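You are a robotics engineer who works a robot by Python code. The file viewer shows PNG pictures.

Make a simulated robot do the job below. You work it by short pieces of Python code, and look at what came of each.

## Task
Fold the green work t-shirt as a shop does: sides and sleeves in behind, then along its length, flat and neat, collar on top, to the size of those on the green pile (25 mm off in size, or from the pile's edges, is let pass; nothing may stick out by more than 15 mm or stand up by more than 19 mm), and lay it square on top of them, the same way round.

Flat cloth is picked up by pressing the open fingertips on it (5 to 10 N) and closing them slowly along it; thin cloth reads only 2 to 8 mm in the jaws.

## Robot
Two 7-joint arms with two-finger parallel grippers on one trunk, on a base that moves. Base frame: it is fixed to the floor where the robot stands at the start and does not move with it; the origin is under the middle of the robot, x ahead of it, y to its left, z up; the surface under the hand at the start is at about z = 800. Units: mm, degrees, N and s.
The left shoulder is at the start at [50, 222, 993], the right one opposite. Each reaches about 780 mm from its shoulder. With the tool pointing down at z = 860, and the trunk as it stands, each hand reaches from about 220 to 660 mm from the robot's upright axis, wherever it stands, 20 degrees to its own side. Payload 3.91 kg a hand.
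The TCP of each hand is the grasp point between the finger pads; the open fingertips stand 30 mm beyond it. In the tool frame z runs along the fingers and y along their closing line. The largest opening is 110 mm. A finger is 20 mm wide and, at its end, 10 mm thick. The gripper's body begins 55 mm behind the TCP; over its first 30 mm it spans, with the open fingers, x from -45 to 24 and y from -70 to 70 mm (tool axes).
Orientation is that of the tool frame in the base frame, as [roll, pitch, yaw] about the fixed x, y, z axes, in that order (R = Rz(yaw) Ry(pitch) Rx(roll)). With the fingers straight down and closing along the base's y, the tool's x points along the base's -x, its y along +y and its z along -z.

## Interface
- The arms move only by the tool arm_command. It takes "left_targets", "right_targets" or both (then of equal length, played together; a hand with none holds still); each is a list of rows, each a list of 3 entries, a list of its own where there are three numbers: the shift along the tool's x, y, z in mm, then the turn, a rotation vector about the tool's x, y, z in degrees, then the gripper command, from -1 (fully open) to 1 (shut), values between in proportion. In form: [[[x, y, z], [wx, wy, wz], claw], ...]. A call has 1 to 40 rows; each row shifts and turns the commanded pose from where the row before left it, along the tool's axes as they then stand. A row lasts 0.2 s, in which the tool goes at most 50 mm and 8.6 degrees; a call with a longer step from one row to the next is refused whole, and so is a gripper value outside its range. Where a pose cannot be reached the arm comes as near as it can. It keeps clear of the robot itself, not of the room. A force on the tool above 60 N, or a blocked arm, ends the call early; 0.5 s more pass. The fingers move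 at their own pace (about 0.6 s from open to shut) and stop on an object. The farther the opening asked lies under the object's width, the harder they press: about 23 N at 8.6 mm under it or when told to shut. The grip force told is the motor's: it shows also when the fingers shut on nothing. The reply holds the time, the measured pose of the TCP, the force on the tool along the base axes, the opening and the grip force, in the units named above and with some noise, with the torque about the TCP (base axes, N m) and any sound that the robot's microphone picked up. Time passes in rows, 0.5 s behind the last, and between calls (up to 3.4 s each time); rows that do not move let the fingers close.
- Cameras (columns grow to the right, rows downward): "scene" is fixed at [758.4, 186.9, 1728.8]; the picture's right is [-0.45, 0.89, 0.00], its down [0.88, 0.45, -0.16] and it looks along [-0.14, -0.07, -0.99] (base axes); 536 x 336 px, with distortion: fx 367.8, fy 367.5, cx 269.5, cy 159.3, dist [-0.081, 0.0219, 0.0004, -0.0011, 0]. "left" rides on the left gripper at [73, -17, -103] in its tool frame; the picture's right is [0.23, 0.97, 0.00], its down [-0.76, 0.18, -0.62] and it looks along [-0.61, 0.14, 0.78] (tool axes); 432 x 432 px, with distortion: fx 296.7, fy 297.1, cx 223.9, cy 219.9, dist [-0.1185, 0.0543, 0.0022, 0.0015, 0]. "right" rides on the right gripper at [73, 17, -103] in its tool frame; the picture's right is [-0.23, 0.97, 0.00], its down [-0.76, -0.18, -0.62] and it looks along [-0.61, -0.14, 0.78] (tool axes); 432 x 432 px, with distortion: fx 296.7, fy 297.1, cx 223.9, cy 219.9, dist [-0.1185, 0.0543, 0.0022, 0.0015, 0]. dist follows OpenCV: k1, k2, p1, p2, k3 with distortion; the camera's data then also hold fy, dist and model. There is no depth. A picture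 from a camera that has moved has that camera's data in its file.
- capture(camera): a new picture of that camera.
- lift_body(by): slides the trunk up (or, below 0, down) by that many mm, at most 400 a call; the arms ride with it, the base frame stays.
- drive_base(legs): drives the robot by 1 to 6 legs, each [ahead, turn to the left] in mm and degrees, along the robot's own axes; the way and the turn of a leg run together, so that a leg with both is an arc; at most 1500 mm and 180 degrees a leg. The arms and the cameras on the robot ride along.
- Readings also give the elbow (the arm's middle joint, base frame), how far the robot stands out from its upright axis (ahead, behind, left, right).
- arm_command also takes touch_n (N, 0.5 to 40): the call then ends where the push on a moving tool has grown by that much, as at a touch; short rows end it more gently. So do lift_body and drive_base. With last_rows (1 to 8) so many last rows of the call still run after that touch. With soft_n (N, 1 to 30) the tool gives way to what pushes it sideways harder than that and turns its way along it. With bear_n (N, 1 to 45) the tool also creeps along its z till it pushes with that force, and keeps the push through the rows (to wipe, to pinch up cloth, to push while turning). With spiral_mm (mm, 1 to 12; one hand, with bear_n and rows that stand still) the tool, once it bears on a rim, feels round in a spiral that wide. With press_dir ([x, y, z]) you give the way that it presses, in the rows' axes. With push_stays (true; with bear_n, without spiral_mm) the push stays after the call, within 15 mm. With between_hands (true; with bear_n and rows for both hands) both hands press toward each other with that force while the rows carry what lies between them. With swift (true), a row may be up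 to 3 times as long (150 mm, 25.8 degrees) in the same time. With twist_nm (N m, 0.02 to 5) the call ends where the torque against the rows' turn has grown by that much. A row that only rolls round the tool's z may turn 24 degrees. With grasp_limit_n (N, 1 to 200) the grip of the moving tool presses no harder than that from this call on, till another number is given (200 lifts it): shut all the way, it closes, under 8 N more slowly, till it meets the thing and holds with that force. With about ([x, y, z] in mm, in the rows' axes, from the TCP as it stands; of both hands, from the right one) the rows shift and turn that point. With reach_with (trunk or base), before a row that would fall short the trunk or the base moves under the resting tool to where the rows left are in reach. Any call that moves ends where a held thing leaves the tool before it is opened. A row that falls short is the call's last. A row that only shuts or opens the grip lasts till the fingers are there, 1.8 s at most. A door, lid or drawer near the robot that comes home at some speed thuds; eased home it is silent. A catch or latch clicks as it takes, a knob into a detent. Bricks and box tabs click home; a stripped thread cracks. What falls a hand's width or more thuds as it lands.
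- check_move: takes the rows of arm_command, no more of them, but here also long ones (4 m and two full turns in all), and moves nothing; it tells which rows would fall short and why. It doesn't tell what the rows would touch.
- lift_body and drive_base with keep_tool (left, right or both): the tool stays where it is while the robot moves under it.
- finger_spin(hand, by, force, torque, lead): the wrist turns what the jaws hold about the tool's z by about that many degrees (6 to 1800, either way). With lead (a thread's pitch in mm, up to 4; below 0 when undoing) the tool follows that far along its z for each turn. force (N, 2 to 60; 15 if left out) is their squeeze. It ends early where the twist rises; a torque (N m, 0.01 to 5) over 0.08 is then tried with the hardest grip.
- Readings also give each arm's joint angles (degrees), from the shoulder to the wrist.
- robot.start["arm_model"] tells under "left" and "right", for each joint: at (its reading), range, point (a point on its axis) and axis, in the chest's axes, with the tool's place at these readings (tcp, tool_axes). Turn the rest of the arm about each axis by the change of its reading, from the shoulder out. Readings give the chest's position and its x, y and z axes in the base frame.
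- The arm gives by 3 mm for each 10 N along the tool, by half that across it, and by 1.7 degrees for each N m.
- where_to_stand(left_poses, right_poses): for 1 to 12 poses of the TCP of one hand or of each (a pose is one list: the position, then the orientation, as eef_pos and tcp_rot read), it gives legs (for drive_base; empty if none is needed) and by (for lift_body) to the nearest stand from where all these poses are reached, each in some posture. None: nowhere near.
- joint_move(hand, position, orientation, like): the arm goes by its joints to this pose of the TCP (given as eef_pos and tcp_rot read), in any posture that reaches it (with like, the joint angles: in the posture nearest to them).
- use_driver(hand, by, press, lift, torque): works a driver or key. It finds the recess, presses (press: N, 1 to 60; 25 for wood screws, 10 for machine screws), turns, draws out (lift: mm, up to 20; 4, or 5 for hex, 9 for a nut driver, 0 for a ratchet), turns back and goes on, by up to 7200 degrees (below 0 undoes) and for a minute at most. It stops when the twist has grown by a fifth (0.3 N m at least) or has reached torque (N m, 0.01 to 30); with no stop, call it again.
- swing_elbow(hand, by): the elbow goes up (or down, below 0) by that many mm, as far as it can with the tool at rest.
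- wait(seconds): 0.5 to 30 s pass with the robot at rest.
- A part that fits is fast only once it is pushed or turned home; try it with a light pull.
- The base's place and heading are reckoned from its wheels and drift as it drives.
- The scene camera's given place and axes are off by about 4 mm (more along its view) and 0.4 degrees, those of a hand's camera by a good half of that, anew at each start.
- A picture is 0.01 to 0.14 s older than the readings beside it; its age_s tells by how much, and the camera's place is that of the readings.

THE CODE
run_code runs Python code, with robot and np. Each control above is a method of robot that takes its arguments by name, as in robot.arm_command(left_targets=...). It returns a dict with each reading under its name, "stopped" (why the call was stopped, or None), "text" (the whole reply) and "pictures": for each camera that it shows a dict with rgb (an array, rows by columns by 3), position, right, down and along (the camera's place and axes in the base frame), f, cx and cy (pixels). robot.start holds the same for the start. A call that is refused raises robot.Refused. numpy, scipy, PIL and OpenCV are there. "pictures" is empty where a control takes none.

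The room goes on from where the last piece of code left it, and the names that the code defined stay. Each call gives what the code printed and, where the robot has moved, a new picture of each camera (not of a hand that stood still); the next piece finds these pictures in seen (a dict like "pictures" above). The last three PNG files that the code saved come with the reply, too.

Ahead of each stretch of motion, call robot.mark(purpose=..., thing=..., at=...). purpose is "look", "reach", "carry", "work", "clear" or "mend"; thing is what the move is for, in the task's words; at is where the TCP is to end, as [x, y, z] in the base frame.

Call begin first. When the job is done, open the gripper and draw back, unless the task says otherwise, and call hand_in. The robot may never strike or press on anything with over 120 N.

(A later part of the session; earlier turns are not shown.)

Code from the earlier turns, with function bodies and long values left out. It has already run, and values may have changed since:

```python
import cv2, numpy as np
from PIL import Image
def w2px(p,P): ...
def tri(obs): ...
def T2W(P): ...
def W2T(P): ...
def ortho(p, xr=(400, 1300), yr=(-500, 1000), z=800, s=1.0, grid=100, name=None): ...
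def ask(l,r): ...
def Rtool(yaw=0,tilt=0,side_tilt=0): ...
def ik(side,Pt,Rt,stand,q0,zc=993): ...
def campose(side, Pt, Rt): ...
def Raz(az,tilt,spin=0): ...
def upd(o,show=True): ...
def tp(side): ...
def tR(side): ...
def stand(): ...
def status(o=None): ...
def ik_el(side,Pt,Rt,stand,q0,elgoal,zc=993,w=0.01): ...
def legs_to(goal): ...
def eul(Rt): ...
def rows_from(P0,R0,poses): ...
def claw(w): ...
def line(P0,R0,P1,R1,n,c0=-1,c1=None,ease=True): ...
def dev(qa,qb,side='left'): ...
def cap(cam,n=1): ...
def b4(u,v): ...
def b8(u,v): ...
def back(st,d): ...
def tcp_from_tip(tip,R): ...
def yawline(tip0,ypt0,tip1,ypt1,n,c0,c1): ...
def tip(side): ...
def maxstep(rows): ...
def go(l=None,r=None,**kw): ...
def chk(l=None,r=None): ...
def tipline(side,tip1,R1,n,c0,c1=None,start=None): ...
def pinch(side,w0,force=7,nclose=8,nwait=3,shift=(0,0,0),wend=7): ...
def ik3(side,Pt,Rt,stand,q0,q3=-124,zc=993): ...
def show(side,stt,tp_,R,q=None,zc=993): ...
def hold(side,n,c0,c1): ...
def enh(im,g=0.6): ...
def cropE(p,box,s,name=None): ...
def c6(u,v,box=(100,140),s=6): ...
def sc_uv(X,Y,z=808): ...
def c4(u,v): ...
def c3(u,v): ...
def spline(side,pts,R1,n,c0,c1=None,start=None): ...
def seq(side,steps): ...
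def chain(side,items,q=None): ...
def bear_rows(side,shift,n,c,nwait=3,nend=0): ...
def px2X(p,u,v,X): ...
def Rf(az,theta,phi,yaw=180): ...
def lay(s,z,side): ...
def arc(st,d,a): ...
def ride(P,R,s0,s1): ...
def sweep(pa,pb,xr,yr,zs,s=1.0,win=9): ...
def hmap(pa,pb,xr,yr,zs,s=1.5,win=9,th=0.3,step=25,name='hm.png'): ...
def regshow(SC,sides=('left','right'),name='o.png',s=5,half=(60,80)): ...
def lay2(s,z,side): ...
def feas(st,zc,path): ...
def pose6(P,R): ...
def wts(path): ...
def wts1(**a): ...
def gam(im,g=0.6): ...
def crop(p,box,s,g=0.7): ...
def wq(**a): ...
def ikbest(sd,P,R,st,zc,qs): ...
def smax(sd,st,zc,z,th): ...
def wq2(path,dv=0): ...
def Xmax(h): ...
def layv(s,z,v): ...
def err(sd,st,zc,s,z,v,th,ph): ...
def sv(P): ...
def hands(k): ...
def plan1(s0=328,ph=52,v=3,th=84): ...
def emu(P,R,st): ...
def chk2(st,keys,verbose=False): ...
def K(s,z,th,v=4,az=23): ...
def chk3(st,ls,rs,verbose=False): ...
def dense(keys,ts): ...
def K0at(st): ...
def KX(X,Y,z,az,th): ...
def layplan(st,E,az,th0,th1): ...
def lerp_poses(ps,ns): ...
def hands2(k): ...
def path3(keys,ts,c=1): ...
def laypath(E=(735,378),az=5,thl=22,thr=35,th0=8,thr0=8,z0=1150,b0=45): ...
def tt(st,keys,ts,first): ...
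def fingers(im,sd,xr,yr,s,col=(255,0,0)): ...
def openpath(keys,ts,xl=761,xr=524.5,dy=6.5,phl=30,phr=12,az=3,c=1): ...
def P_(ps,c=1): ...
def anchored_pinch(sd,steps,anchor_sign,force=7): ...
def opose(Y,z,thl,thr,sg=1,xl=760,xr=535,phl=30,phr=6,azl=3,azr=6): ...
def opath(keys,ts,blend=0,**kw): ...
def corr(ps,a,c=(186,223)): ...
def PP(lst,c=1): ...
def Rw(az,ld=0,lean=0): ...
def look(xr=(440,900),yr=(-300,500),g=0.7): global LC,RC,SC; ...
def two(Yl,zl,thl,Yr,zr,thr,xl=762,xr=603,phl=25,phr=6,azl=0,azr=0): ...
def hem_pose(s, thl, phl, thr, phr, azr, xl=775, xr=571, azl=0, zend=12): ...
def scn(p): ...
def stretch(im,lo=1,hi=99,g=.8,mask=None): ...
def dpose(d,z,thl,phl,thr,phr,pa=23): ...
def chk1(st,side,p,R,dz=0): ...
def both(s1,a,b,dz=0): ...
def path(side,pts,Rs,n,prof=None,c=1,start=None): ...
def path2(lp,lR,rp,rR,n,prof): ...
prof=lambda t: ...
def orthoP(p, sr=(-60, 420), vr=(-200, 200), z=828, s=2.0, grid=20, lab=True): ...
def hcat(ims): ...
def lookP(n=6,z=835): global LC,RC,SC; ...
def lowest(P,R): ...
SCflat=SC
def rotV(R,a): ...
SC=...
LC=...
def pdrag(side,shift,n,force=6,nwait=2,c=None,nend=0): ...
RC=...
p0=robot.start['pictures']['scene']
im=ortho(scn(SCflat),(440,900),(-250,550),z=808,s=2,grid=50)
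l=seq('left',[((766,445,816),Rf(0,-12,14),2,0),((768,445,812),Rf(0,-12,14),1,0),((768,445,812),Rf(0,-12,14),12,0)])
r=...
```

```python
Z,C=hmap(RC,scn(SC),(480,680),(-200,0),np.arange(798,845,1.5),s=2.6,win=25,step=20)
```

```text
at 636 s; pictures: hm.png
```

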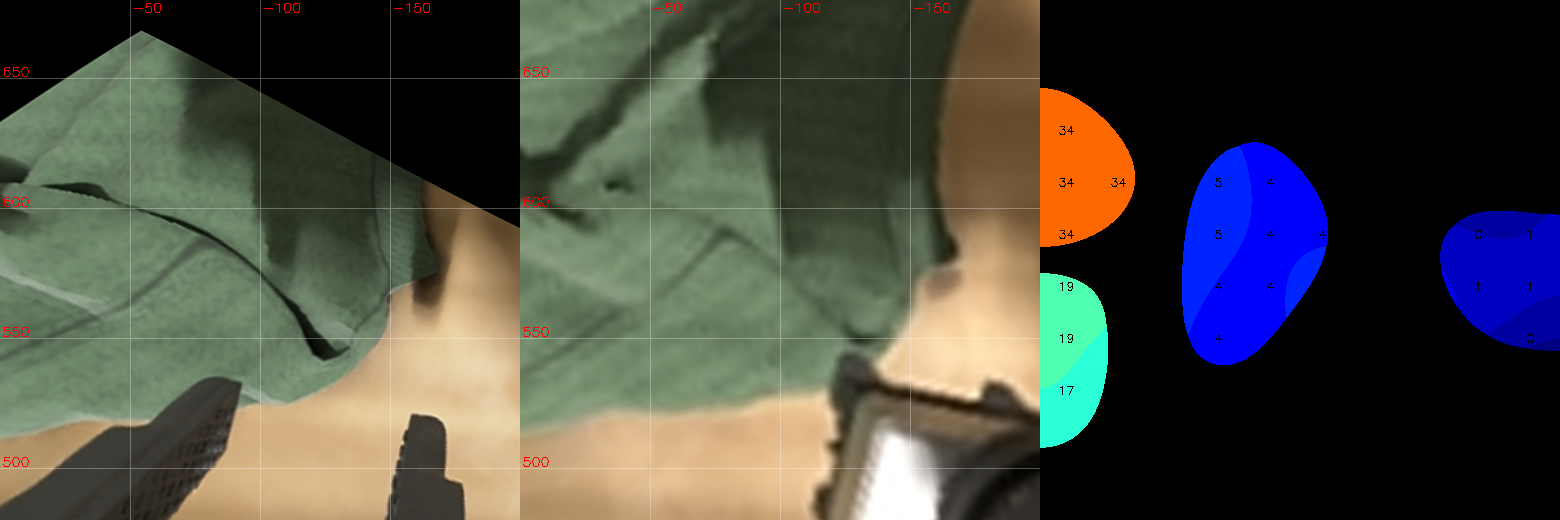

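```python
R=Rf(-16,5,0)
r=seq('right',[((543,-130,825),R,2,44),((543,-129,809),R,2,44)])
robot.mark(purpose='mend',thing='green t-shirt, near shoulder',at=T2W(r[-1][0]).tolist())
chk(None,r);go(None,r);pinch('right',44,force=7,nclose=7,nwait=3,shift=(-3,-10,0),wend=5)
RC=cap('right',2);Image.fromarray(gam(RC['rgb'],.7)).resize((864,864),Image.LANCZOS).save('b.png')
```

```text
R (np.float64(20.1), np.float64(1.84))
every row is in reach
stopped: None t 637.2
  left [760.3 451.  842.5] F [ 0.6 -0.4  4.1] w 4.3 gf 22.9 elb [ 507.  687. 1060.] q [  85.   74.  -93.  112.   83.  -65. -130.]
  right [ 542.  -131.4  839.4] F [-0.4  1.2  2.4] w 44.1 gf 0.1 elb [ 304. -311. 1068.] q [  92.   83. -101.  130.  -93.   79.   54.]
  stand [278.8 212.2  -9.1] chest [209.2, 283.3, 1069.9]
stopped: None t 644.6
  left [760.4 451.2 842.4] F [ 0.7 -0.5  4.1] w 4.3 gf 23.2 elb [ 507.  687. 1060.] q [  85.   74.  -93.  112.   83.  -65. -130.]
  right [ 539.9 -141.3  833.1] F [-0.4  1.4  7.2] w 5.9 gf 2.0 elb [ 296. -312. 1066.] q [  90.   84. -101.  130.  -93.   78.   52.]
  stand [278.8 212.2  -9.1] chest [208.9, 283.6, 1069.9]
[ 540.5 -138.6  803.2]
at 645 s; pictures: scene, right, b.png
```

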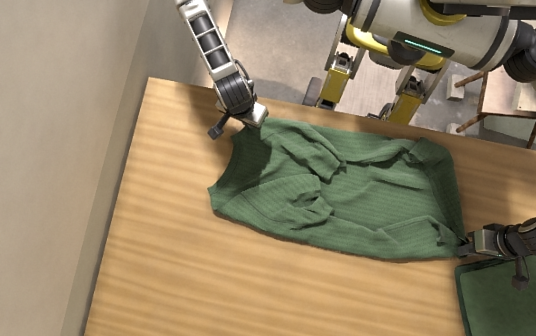

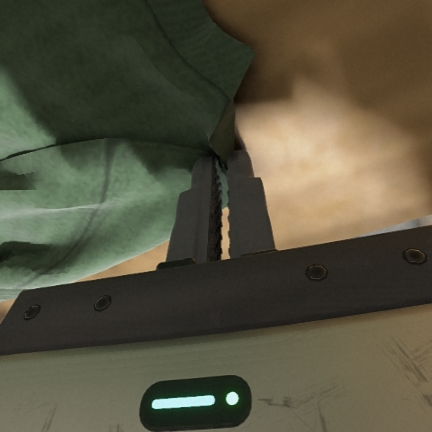

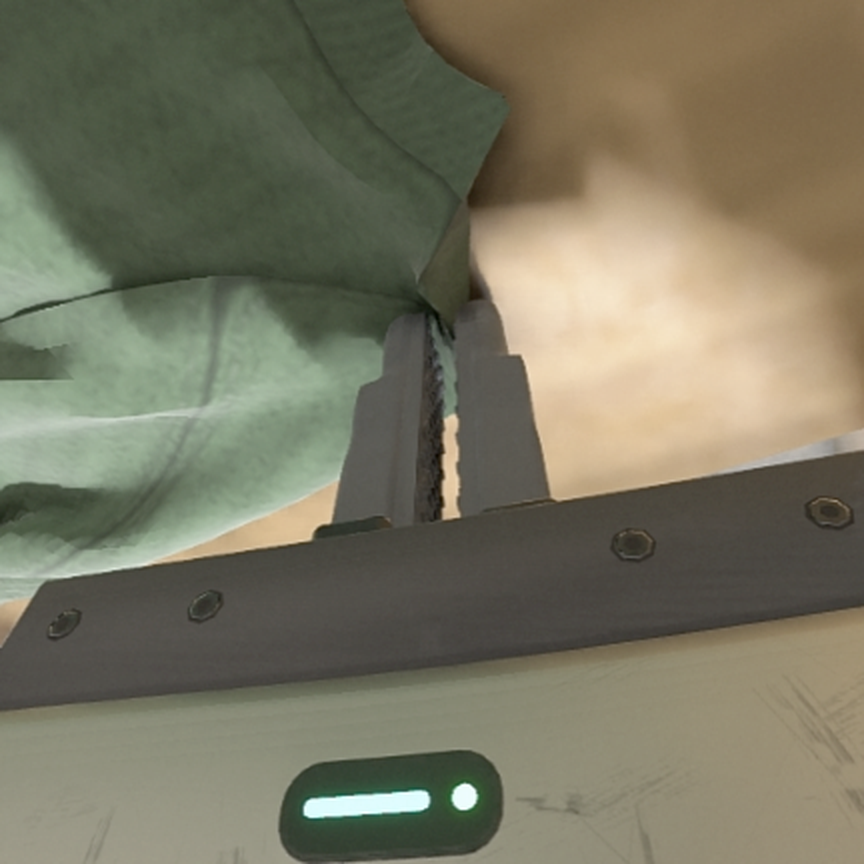

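```python
R=Rf(-14,10,0)
r=seq('right',[((540,-140,808),tR('right'),1,0),((520,-186,818),R,4,0),((520,-186,818),R,13,0)])
Rl=Rf(0,-12,14)
l=seq('left',[((768,445,812),Rl,5,0),((768,445,810),Rl,2,26),((762,452,856),Rf(0,-10,10),2,34),((560,350,895),Rf(8,-6,0),7,44),((530,330,880),Rf(10,-4,0),2,44)])
print(len(l),len(r));ok=chk(l,r)
robot.mark(purpose='mend',thing='green t-shirt, near side',at=T2W(l[-1][0]).tolist())
if ok: o=go(l,r);look((440,900),(-250,550))
```

```text
18 18
L (np.float64(32.4), np.float64(2.24))
R (np.float64(13.4), np.float64(1.27))
left hand would fall short: row 16, 17, 18 (row 16: joint 4 at its end (1 is at the shoulder); short by 23.0 mm and 1.0 degrees; the last pose is in reach with the trunk moved by -100.0 mm; with reach_with the robot looks for a place from which the rows are in reach)
at 645 s; pictures: scene
```

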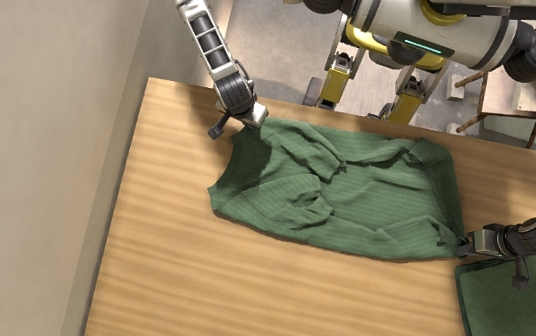

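```python
st=stand()
for p in [(530,330,880),(520,310,805),(520,380,860),(520,450,815)]:
    for az,th,ph in [(10,-4,-15),(10,-4,-25),(10,10,-15),(10,10,-25),(-10,0,-25),(-10,-10,-25)]:
        print(p,(az,th,ph),chk1(st,'left',np.array(p,float),Rf(az,th,ph)))
print(Rf(0,0,-20)[:,2],Rf(0,10,0)[:,2])
```

```text
(530, 330, 880) (10, -4, -15) (0, '')
(530, 330, 880) (10, -4, -25) (0, '')
(530, 330, 880) (10, 10, -15) (0, '')
(530, 330, 880) (10, 10, -25) (0, '')
(530, 330, 880) (-10, 0, -25) (0, '')
(530, 330, 880) (-10, -10, -25) (0, '')
(520, 310, 805) (10, -4, -15) (0, '')
(520, 310, 805) (10, -4, -25) (0, '')
(520, 310, 805) (10, 10, -15) (0, '')
(520, 310, 805) (10, 10, -25) (0, '')
(520, 310, 805) (-10, 0, -25) (0, '')
(520, 310, 805) (-10, -10, -25) (0, '')
(520, 380, 860) (10, -4, -15) (14.0, 'joint 4 at its end (1 is at ')
(520, 380, 860) (10, -4, -25) (0, '')
(520, 380, 860) (10, 10, -15) (0, '')
(520, 380, 860) (10, 10, -25) (0, '')
(520, 380, 860) (-10, 0, -25) (0, '')
(520, 380, 860) (-10, -10, -25) (0, '')
(520, 450, 815) (10, -4, -15) (0, '')
(520, 450, 815) (10, -4, -25) (0, '')
(520, 450, 815) (10, 10, -15) (0, '')
(520, 450, 815) (10, 10, -25) (0, '')
(520, 450, 815) (-10, 0, -25) (0, '')
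(520, 450, 815) (-10, -10, -25) (0, '')
[-0.34202014  0.         -0.93969262] [ 0.          0.17364818 -0.98480775]
at 645 s; pictures: scene
```

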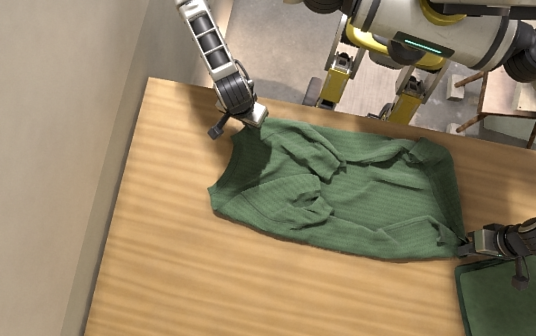

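```python
l=seq('left',[((768,445,812),Rl,5,0),((768,445,810),Rl,2,26),((762,452,856),Rf(0,-10,8),2,34),((560,335,880),Rf(4,-2,-16),7,44),((530,310,868),Rf(4,0,-20),2,44)])
ok=chk(l,r)
robot.mark(purpose='mend',thing='green t-shirt, near side',at=T2W(l[-1][0]).tolist())
if ok: o=go(l,r);look((440,900),(-250,550))
```

```text
L (np.float64(32.3), np.float64(3.6))
R (np.float64(13.4), np.float64(1.27))
every row is in reach
stopped: None t 649.0
  left [540.5 310.8 894.6] F [ 2.7 -0.6 -0.9] w 42.5 gf 0.1 elb [ 604.  602. 1078.] q [ 92.  49. -92. 134. 111. -87. -83.]
  right [ 518.4 -190.8  845.4] F [0.2 0.1 1.8] w 3.1 gf 23.0 elb [ 237. -306. 1066.] q [  92.   96. -100.  126.  -87.   78.   34.]
  stand [278.8 212.2  -9.1] chest [209.3, 283.7, 1069.9]
at 649 s; pictures: scene, right, left, b.png, a.png
```

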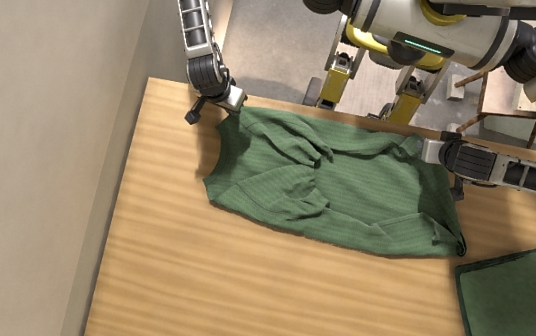

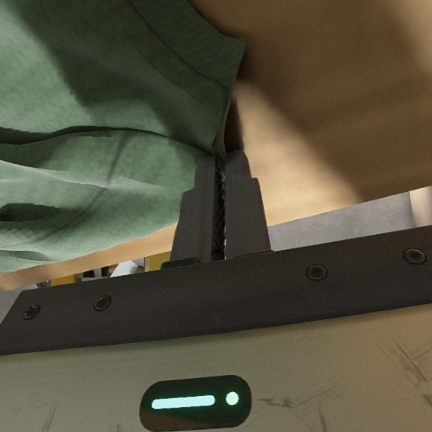

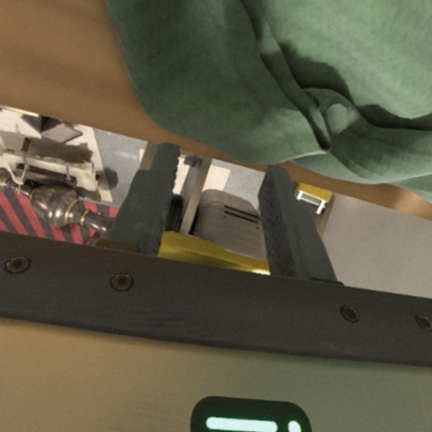

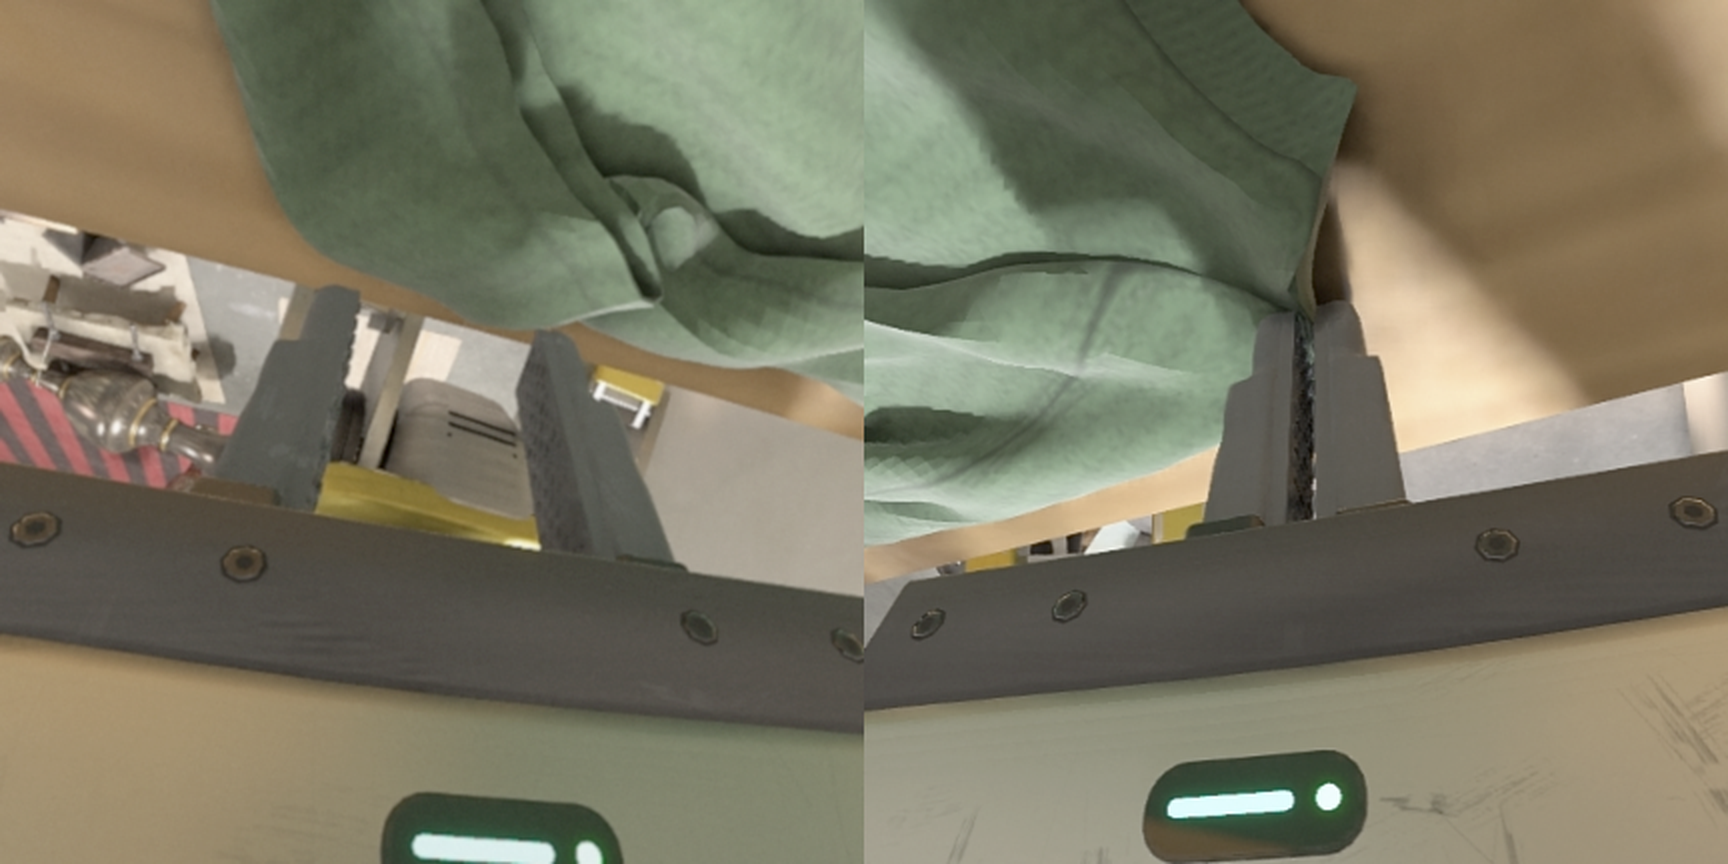

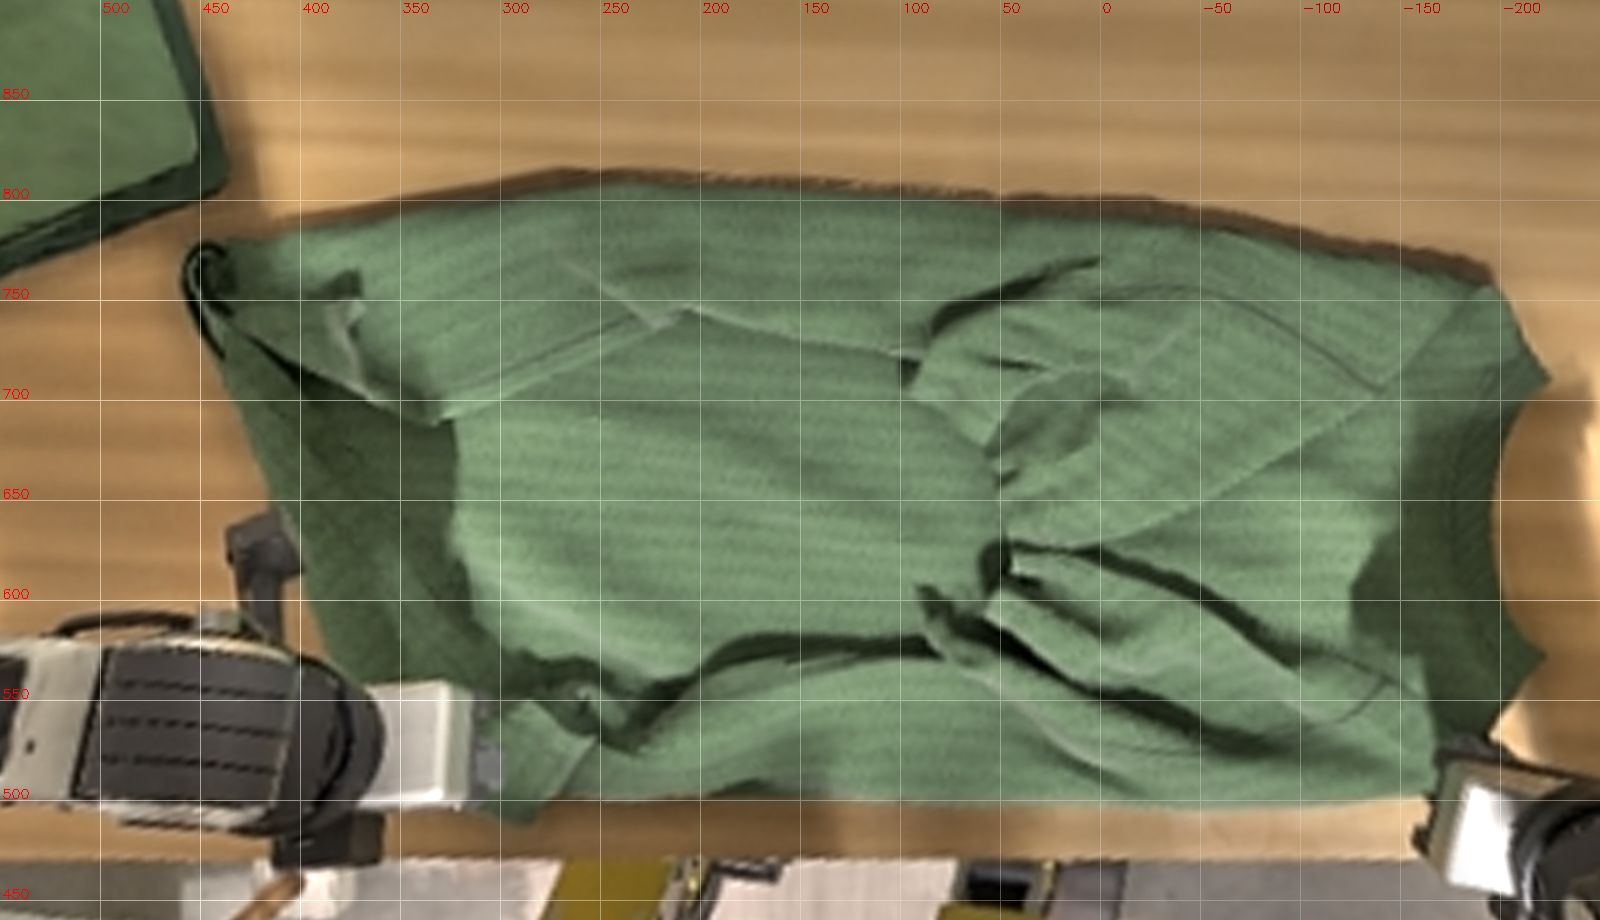

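```python
Z,C=hmap(LC,scn(SC),(460,660),(200,400),np.arange(798,850,1.5),s=2.6,win=21,step=20)
Image.fromarray(enh(LC['rgb'],.7)[0:220,90:400]).resize((1550,1100),Image.LANCZOS).save('c.png')
```

```text
at 649 s; pictures: hm.png, c.png
```

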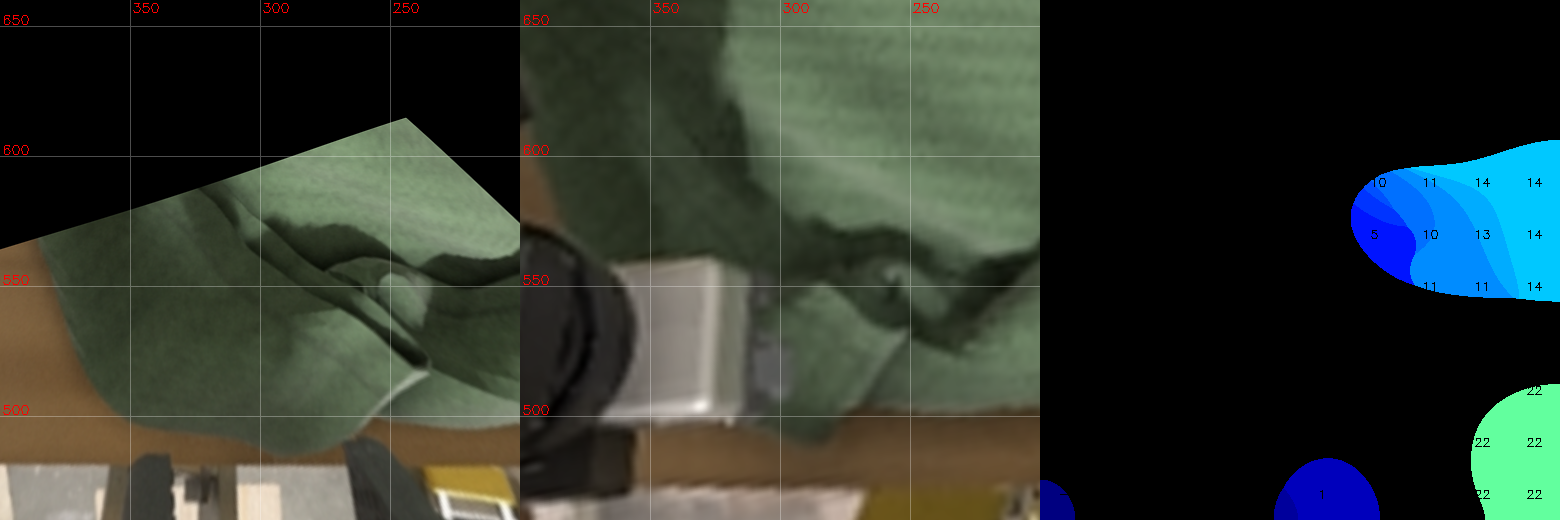

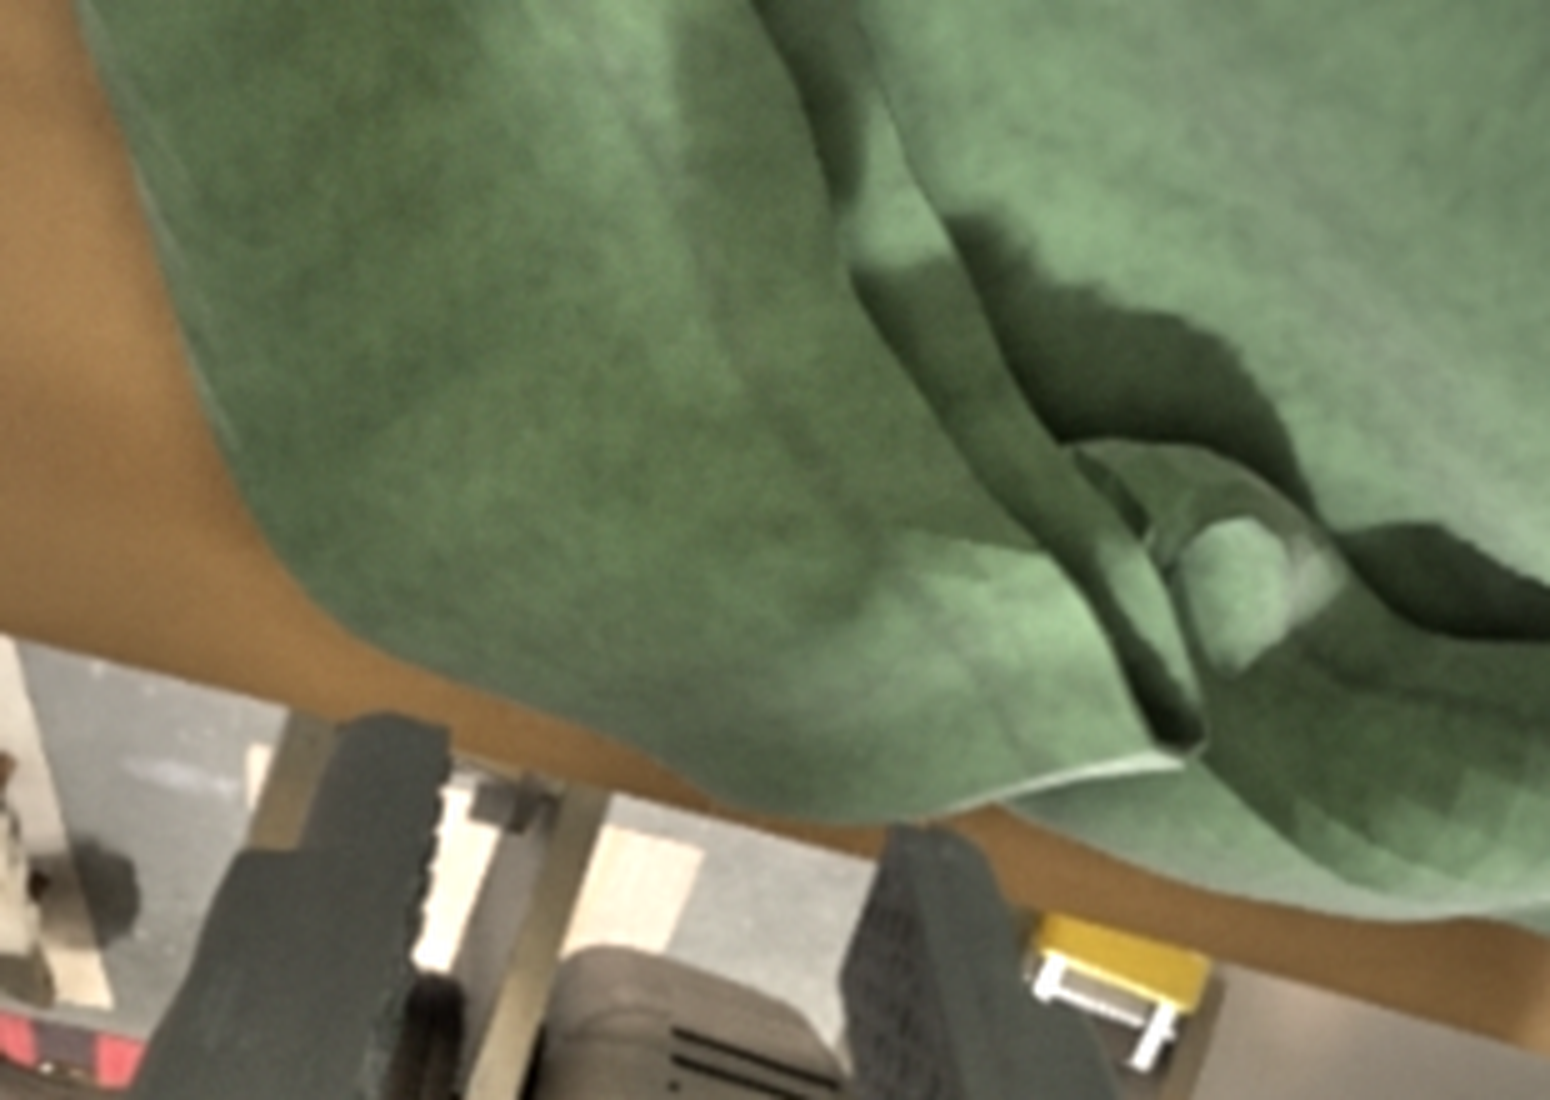

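```python
S=scn(SC)
def s_obs(X,Y,z=808):
    u,v=w2px(S,T2W(np.array([[X,Y,z]],float)))[0];return (S,u,v)
def cpx(u,v): return (LC,90+u/5-.4,v/5-.4)
for nm,a,b in [('corner',cpx(1188,757),s_obs(533,251,811)),('lip',cpx(850,265),s_obs(575,320,811))]:
    P,e=tri([a,b]);print(nm,W2T(P).round(1),np.round(e,1))
im=ortho(S,(460,820),(180,500),z=812,s=4,grid=50);Image.fromarray(enh(im,.6)).save('c.png')
```

```text
corner [535.8 246.2 830.9] [2.7 2.7]
lip [580.  310.1 837.2] [0.8 0.8]
at 649 s; pictures: c.png
```

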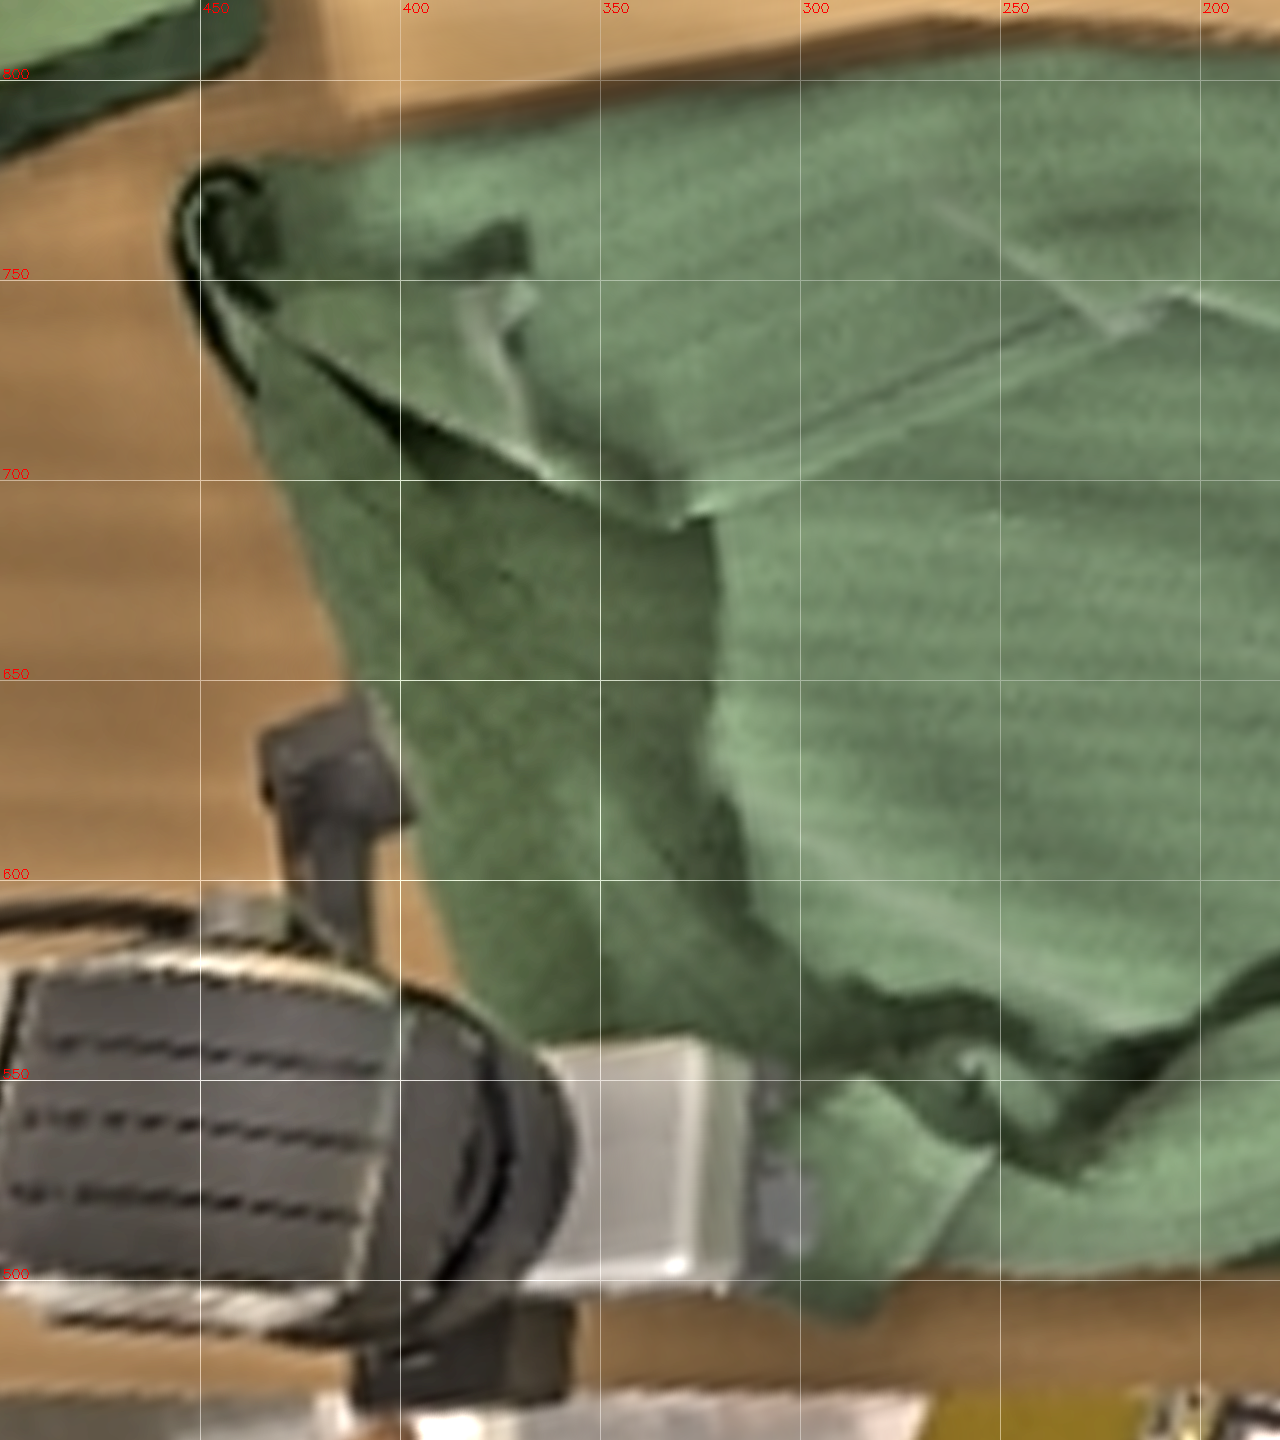

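```python
R=Rf(8,30,-10)
l=seq('left',[((536,250,862),Rf(7,24,-12),4,42),((536,257,836),R,2,42),((535,268,831),R,1,42),((535,268,831),R,1,42)])
l+=[(l[-1][0],R,1)]
ok=chk(l,None)
robot.mark(purpose='mend',thing='green t-shirt, near hem corner',at=T2W(l[-1][0]).tolist())
if ok: o=go(l[:-1],None)
LC=cap('left',2);Image.fromarray(gam(LC['rgb'],.6)).resize((864,864),Image.LANCZOS).save('b.png')
```

```text
L (np.float64(18.1), np.float64(6.25))
every row is in reach
stopped: None t 650.9
  left [542.4 253.7 855.9] F [ 1.9  0.2 -1.8] w 42.5 gf 0.1 elb [ 662.  437. 1086.] q [  94.   15. -104.  115.  111.  -98.  -61.]
  right [ 518.4 -190.9  845.2] F [0.  2.9 0.4] w 3.1 gf 22.8 elb [ 237. -306. 1066.] q [  92.   96. -100.  126.  -87.   78.   34.]
  stand [278.8 212.2  -9.1] chest [209.4, 283.5, 1069.7]
at 651 s; pictures: scene, left, b.png
```

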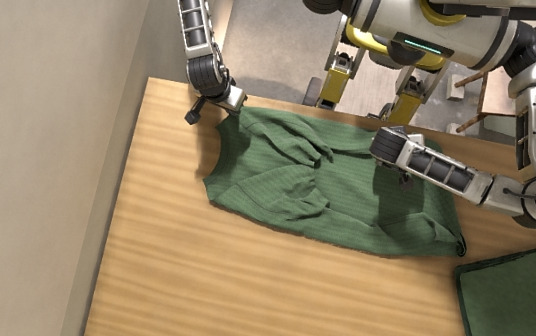

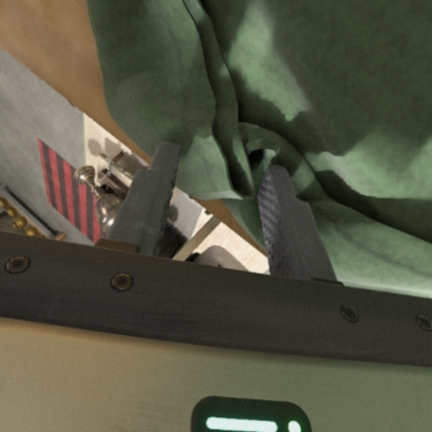

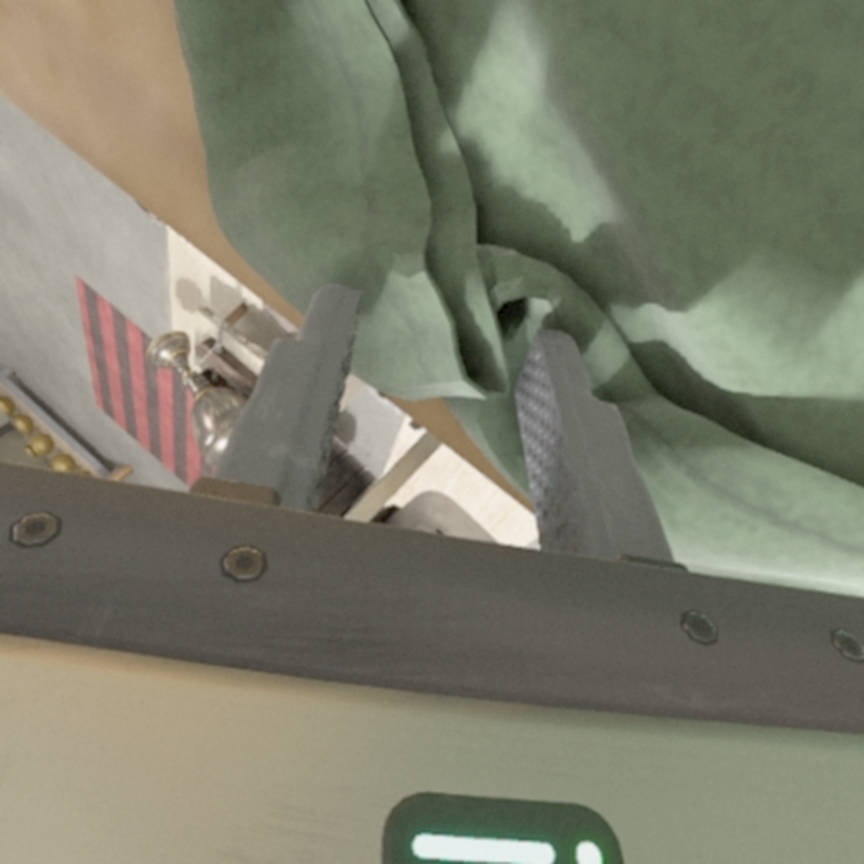

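```python
P=tp('left');R=tR('left')
l=[(P,R,1)]+spline('left',[(533,300,880),(532,370,915)],Rf(6,8,-26),7,1)
ok=chk(l,None)
robot.mark(purpose='mend',thing='green t-shirt, near hem corner',at=T2W(l[-1][0]).tolist())
if ok: o=go(l,None);look((440,900),(-250,550))
```

```text
L (np.float64(24.4), np.float64(4.57))
every row is in reach
stopped: None t 653.2
  left [545.4 366.1 942.5] F [ 0.8 -9.7 -0.2] w 3.5 gf 23.4 elb [ 574.  636. 1096.] q [  99.   58.  -90.  131.  125. -100.  -87.]
  right [ 518.4 -188.3  845.5] F [-0.6  9.4  1.1] w 3.1 gf 23.3 elb [ 237. -306. 1064.] q [  92.   96. -100.  126.  -86.   78.   34.]
  stand [278.8 212.2  -9.1] chest [209.4, 283.5, 1068.2]
at 654 s; pictures: scene, left, b.png, a.png
```

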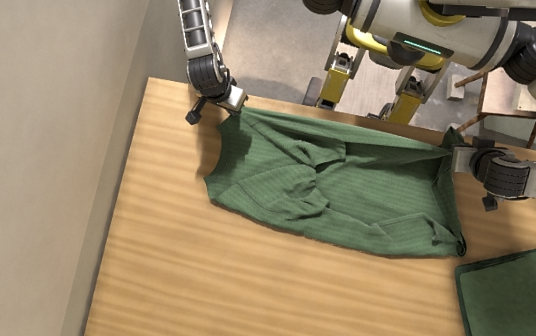

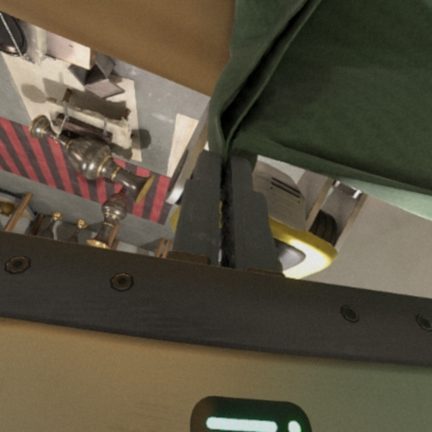

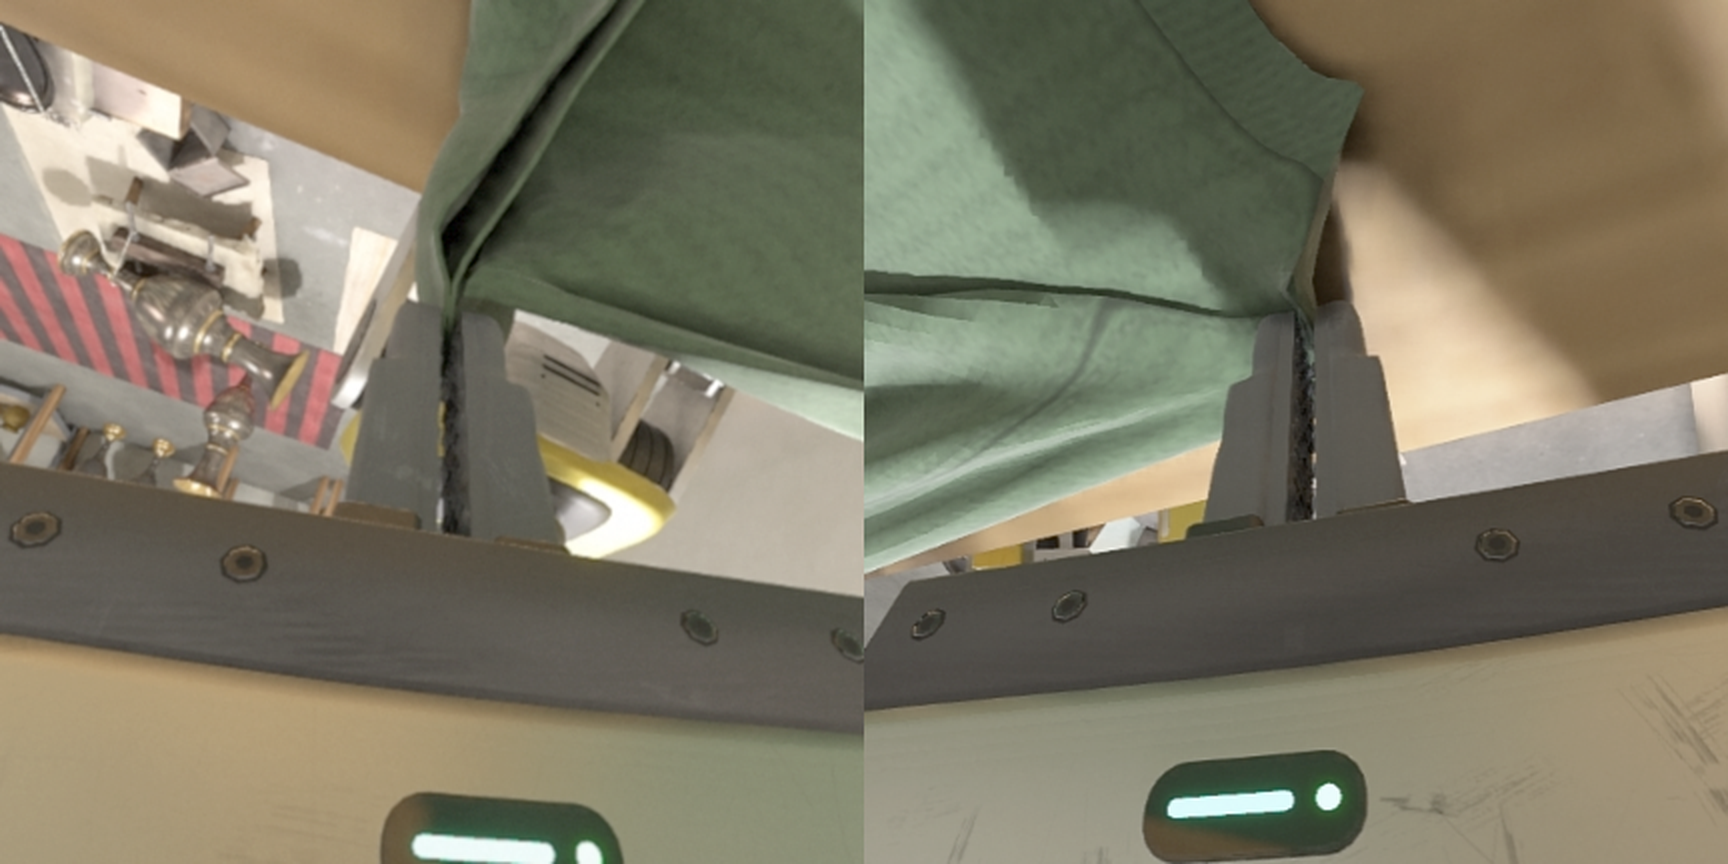

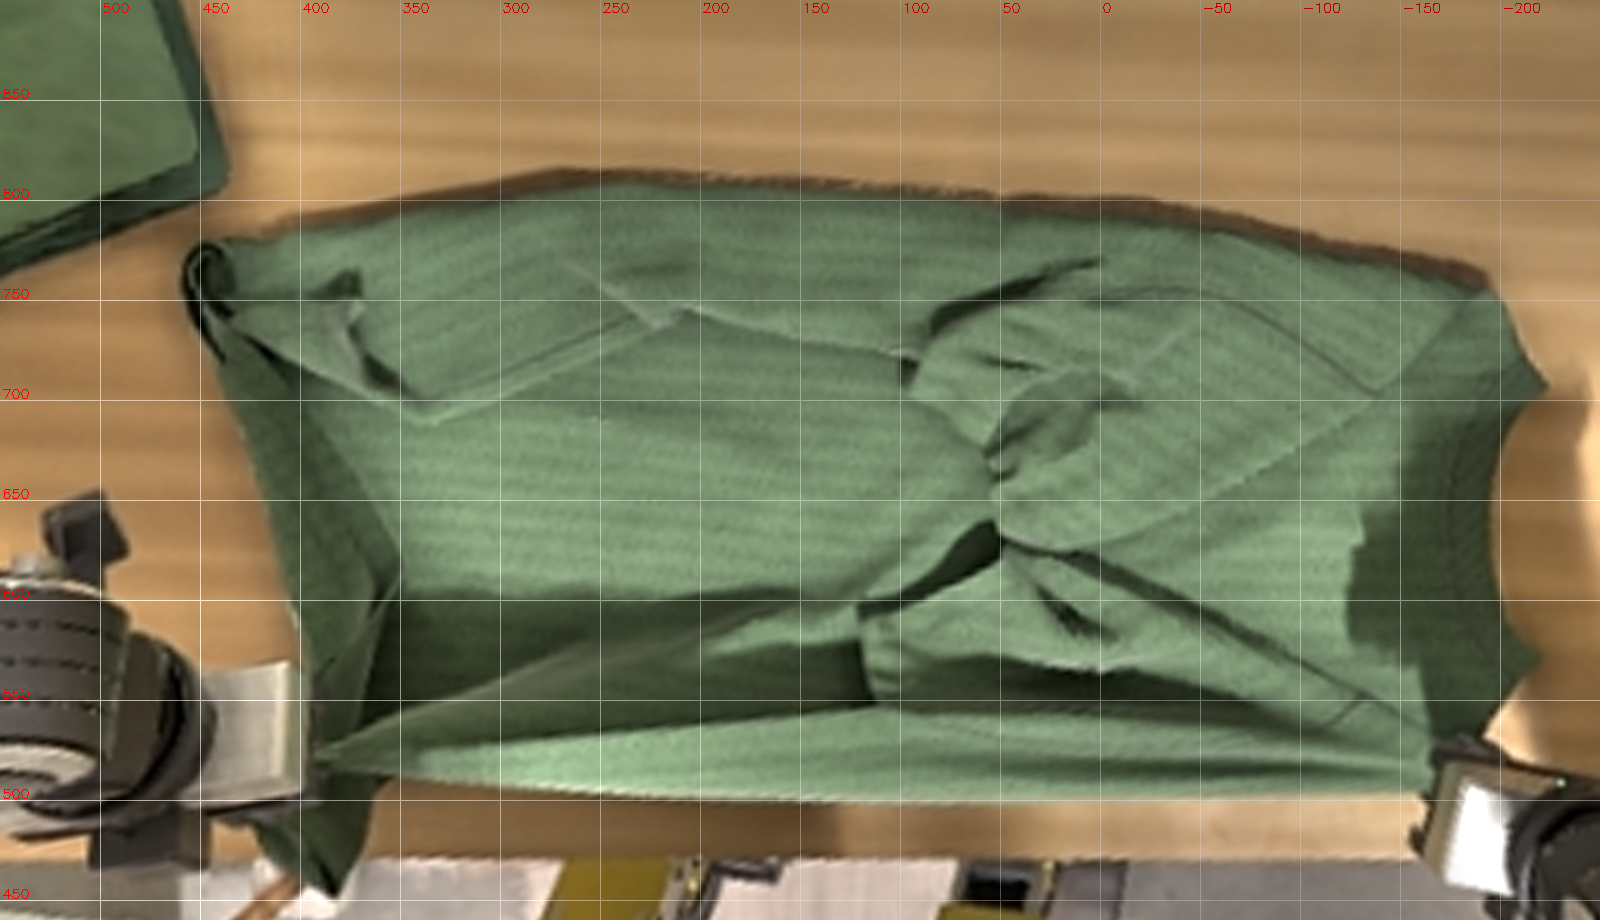

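```python
R=Rf(4,0,-18)
l=seq('left',[((585,368,885),R,4,0)])
l+=seq.__call__('left',[((585,368,885),R,1,0)])*0
l+=[(tcp_from_tip((585,368+2*i,885),R),R,1) for i in range(0,5)]
ok=chk(l,None)
robot.mark(purpose='mend',thing='green t-shirt, near hem corner',at=T2W(l[-1][0]).tolist())
if ok: o=go(l,None,grasp_limit_n=4);print(o['text'][:600]);look((440,900),(-250,550))
```

```text
L (np.float64(14.3), np.float64(2.82))
every row is in reach
stopped: None t 655.6
  left [595.1 378.3 913. ] F [ 0.2 -0.4 -1. ] w 3.1 gf 3.9 elb [ 558.  652. 1081.] q [  95.   62.  -90.  128.  112.  -96. -100.]
  right [ 518.4 -190.8  845.2] F [-0.5  0.6  0.9] w 3.1 gf 23.0 elb [ 237. -306. 1064.] q [  92.   96. -100.  126.  -87.   79.   34.]
  stand [278.8 212.2  -9.1] chest [209.3, 283.6, 1068.2]
time_s: 655.6
left_eef_pos: [465.9, 529.3, 913.0]
left_tcp_rot: [-179.2, 17.7, 20.5]
left_wrist_force: [0.3, -0.3, -1.0]
left_moment: [0.09, 0.11, 0.01]
left_width: 3.1
left_finger_force: 3.9
left_joint angles: [94.7, 62.4, -89.6, 128.0, 111.8, -96.3, -99.7]
left_elbow: [354.0, 782.0, 1081.0]
right_eef_pos: [551.1, -38.6, 845.2]
right_tcp_rot: [-170.5, 0.2, 2.1]
right_wrist_force: [-0.6, 0.4, 0.9]
right_moment: [-0.05, -0.12, -0.16]
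right_width: 3.1
right_finger_force: 23.0
right_joint angles: [92.1, 95.8, -99.7, 125.8, -86.6, 78.7, 34.0]
right_elbow: [313.0, -228.1, 1064.0]
left joints allow
at 656 s; pictures: scene, left, b.png, a.png
```

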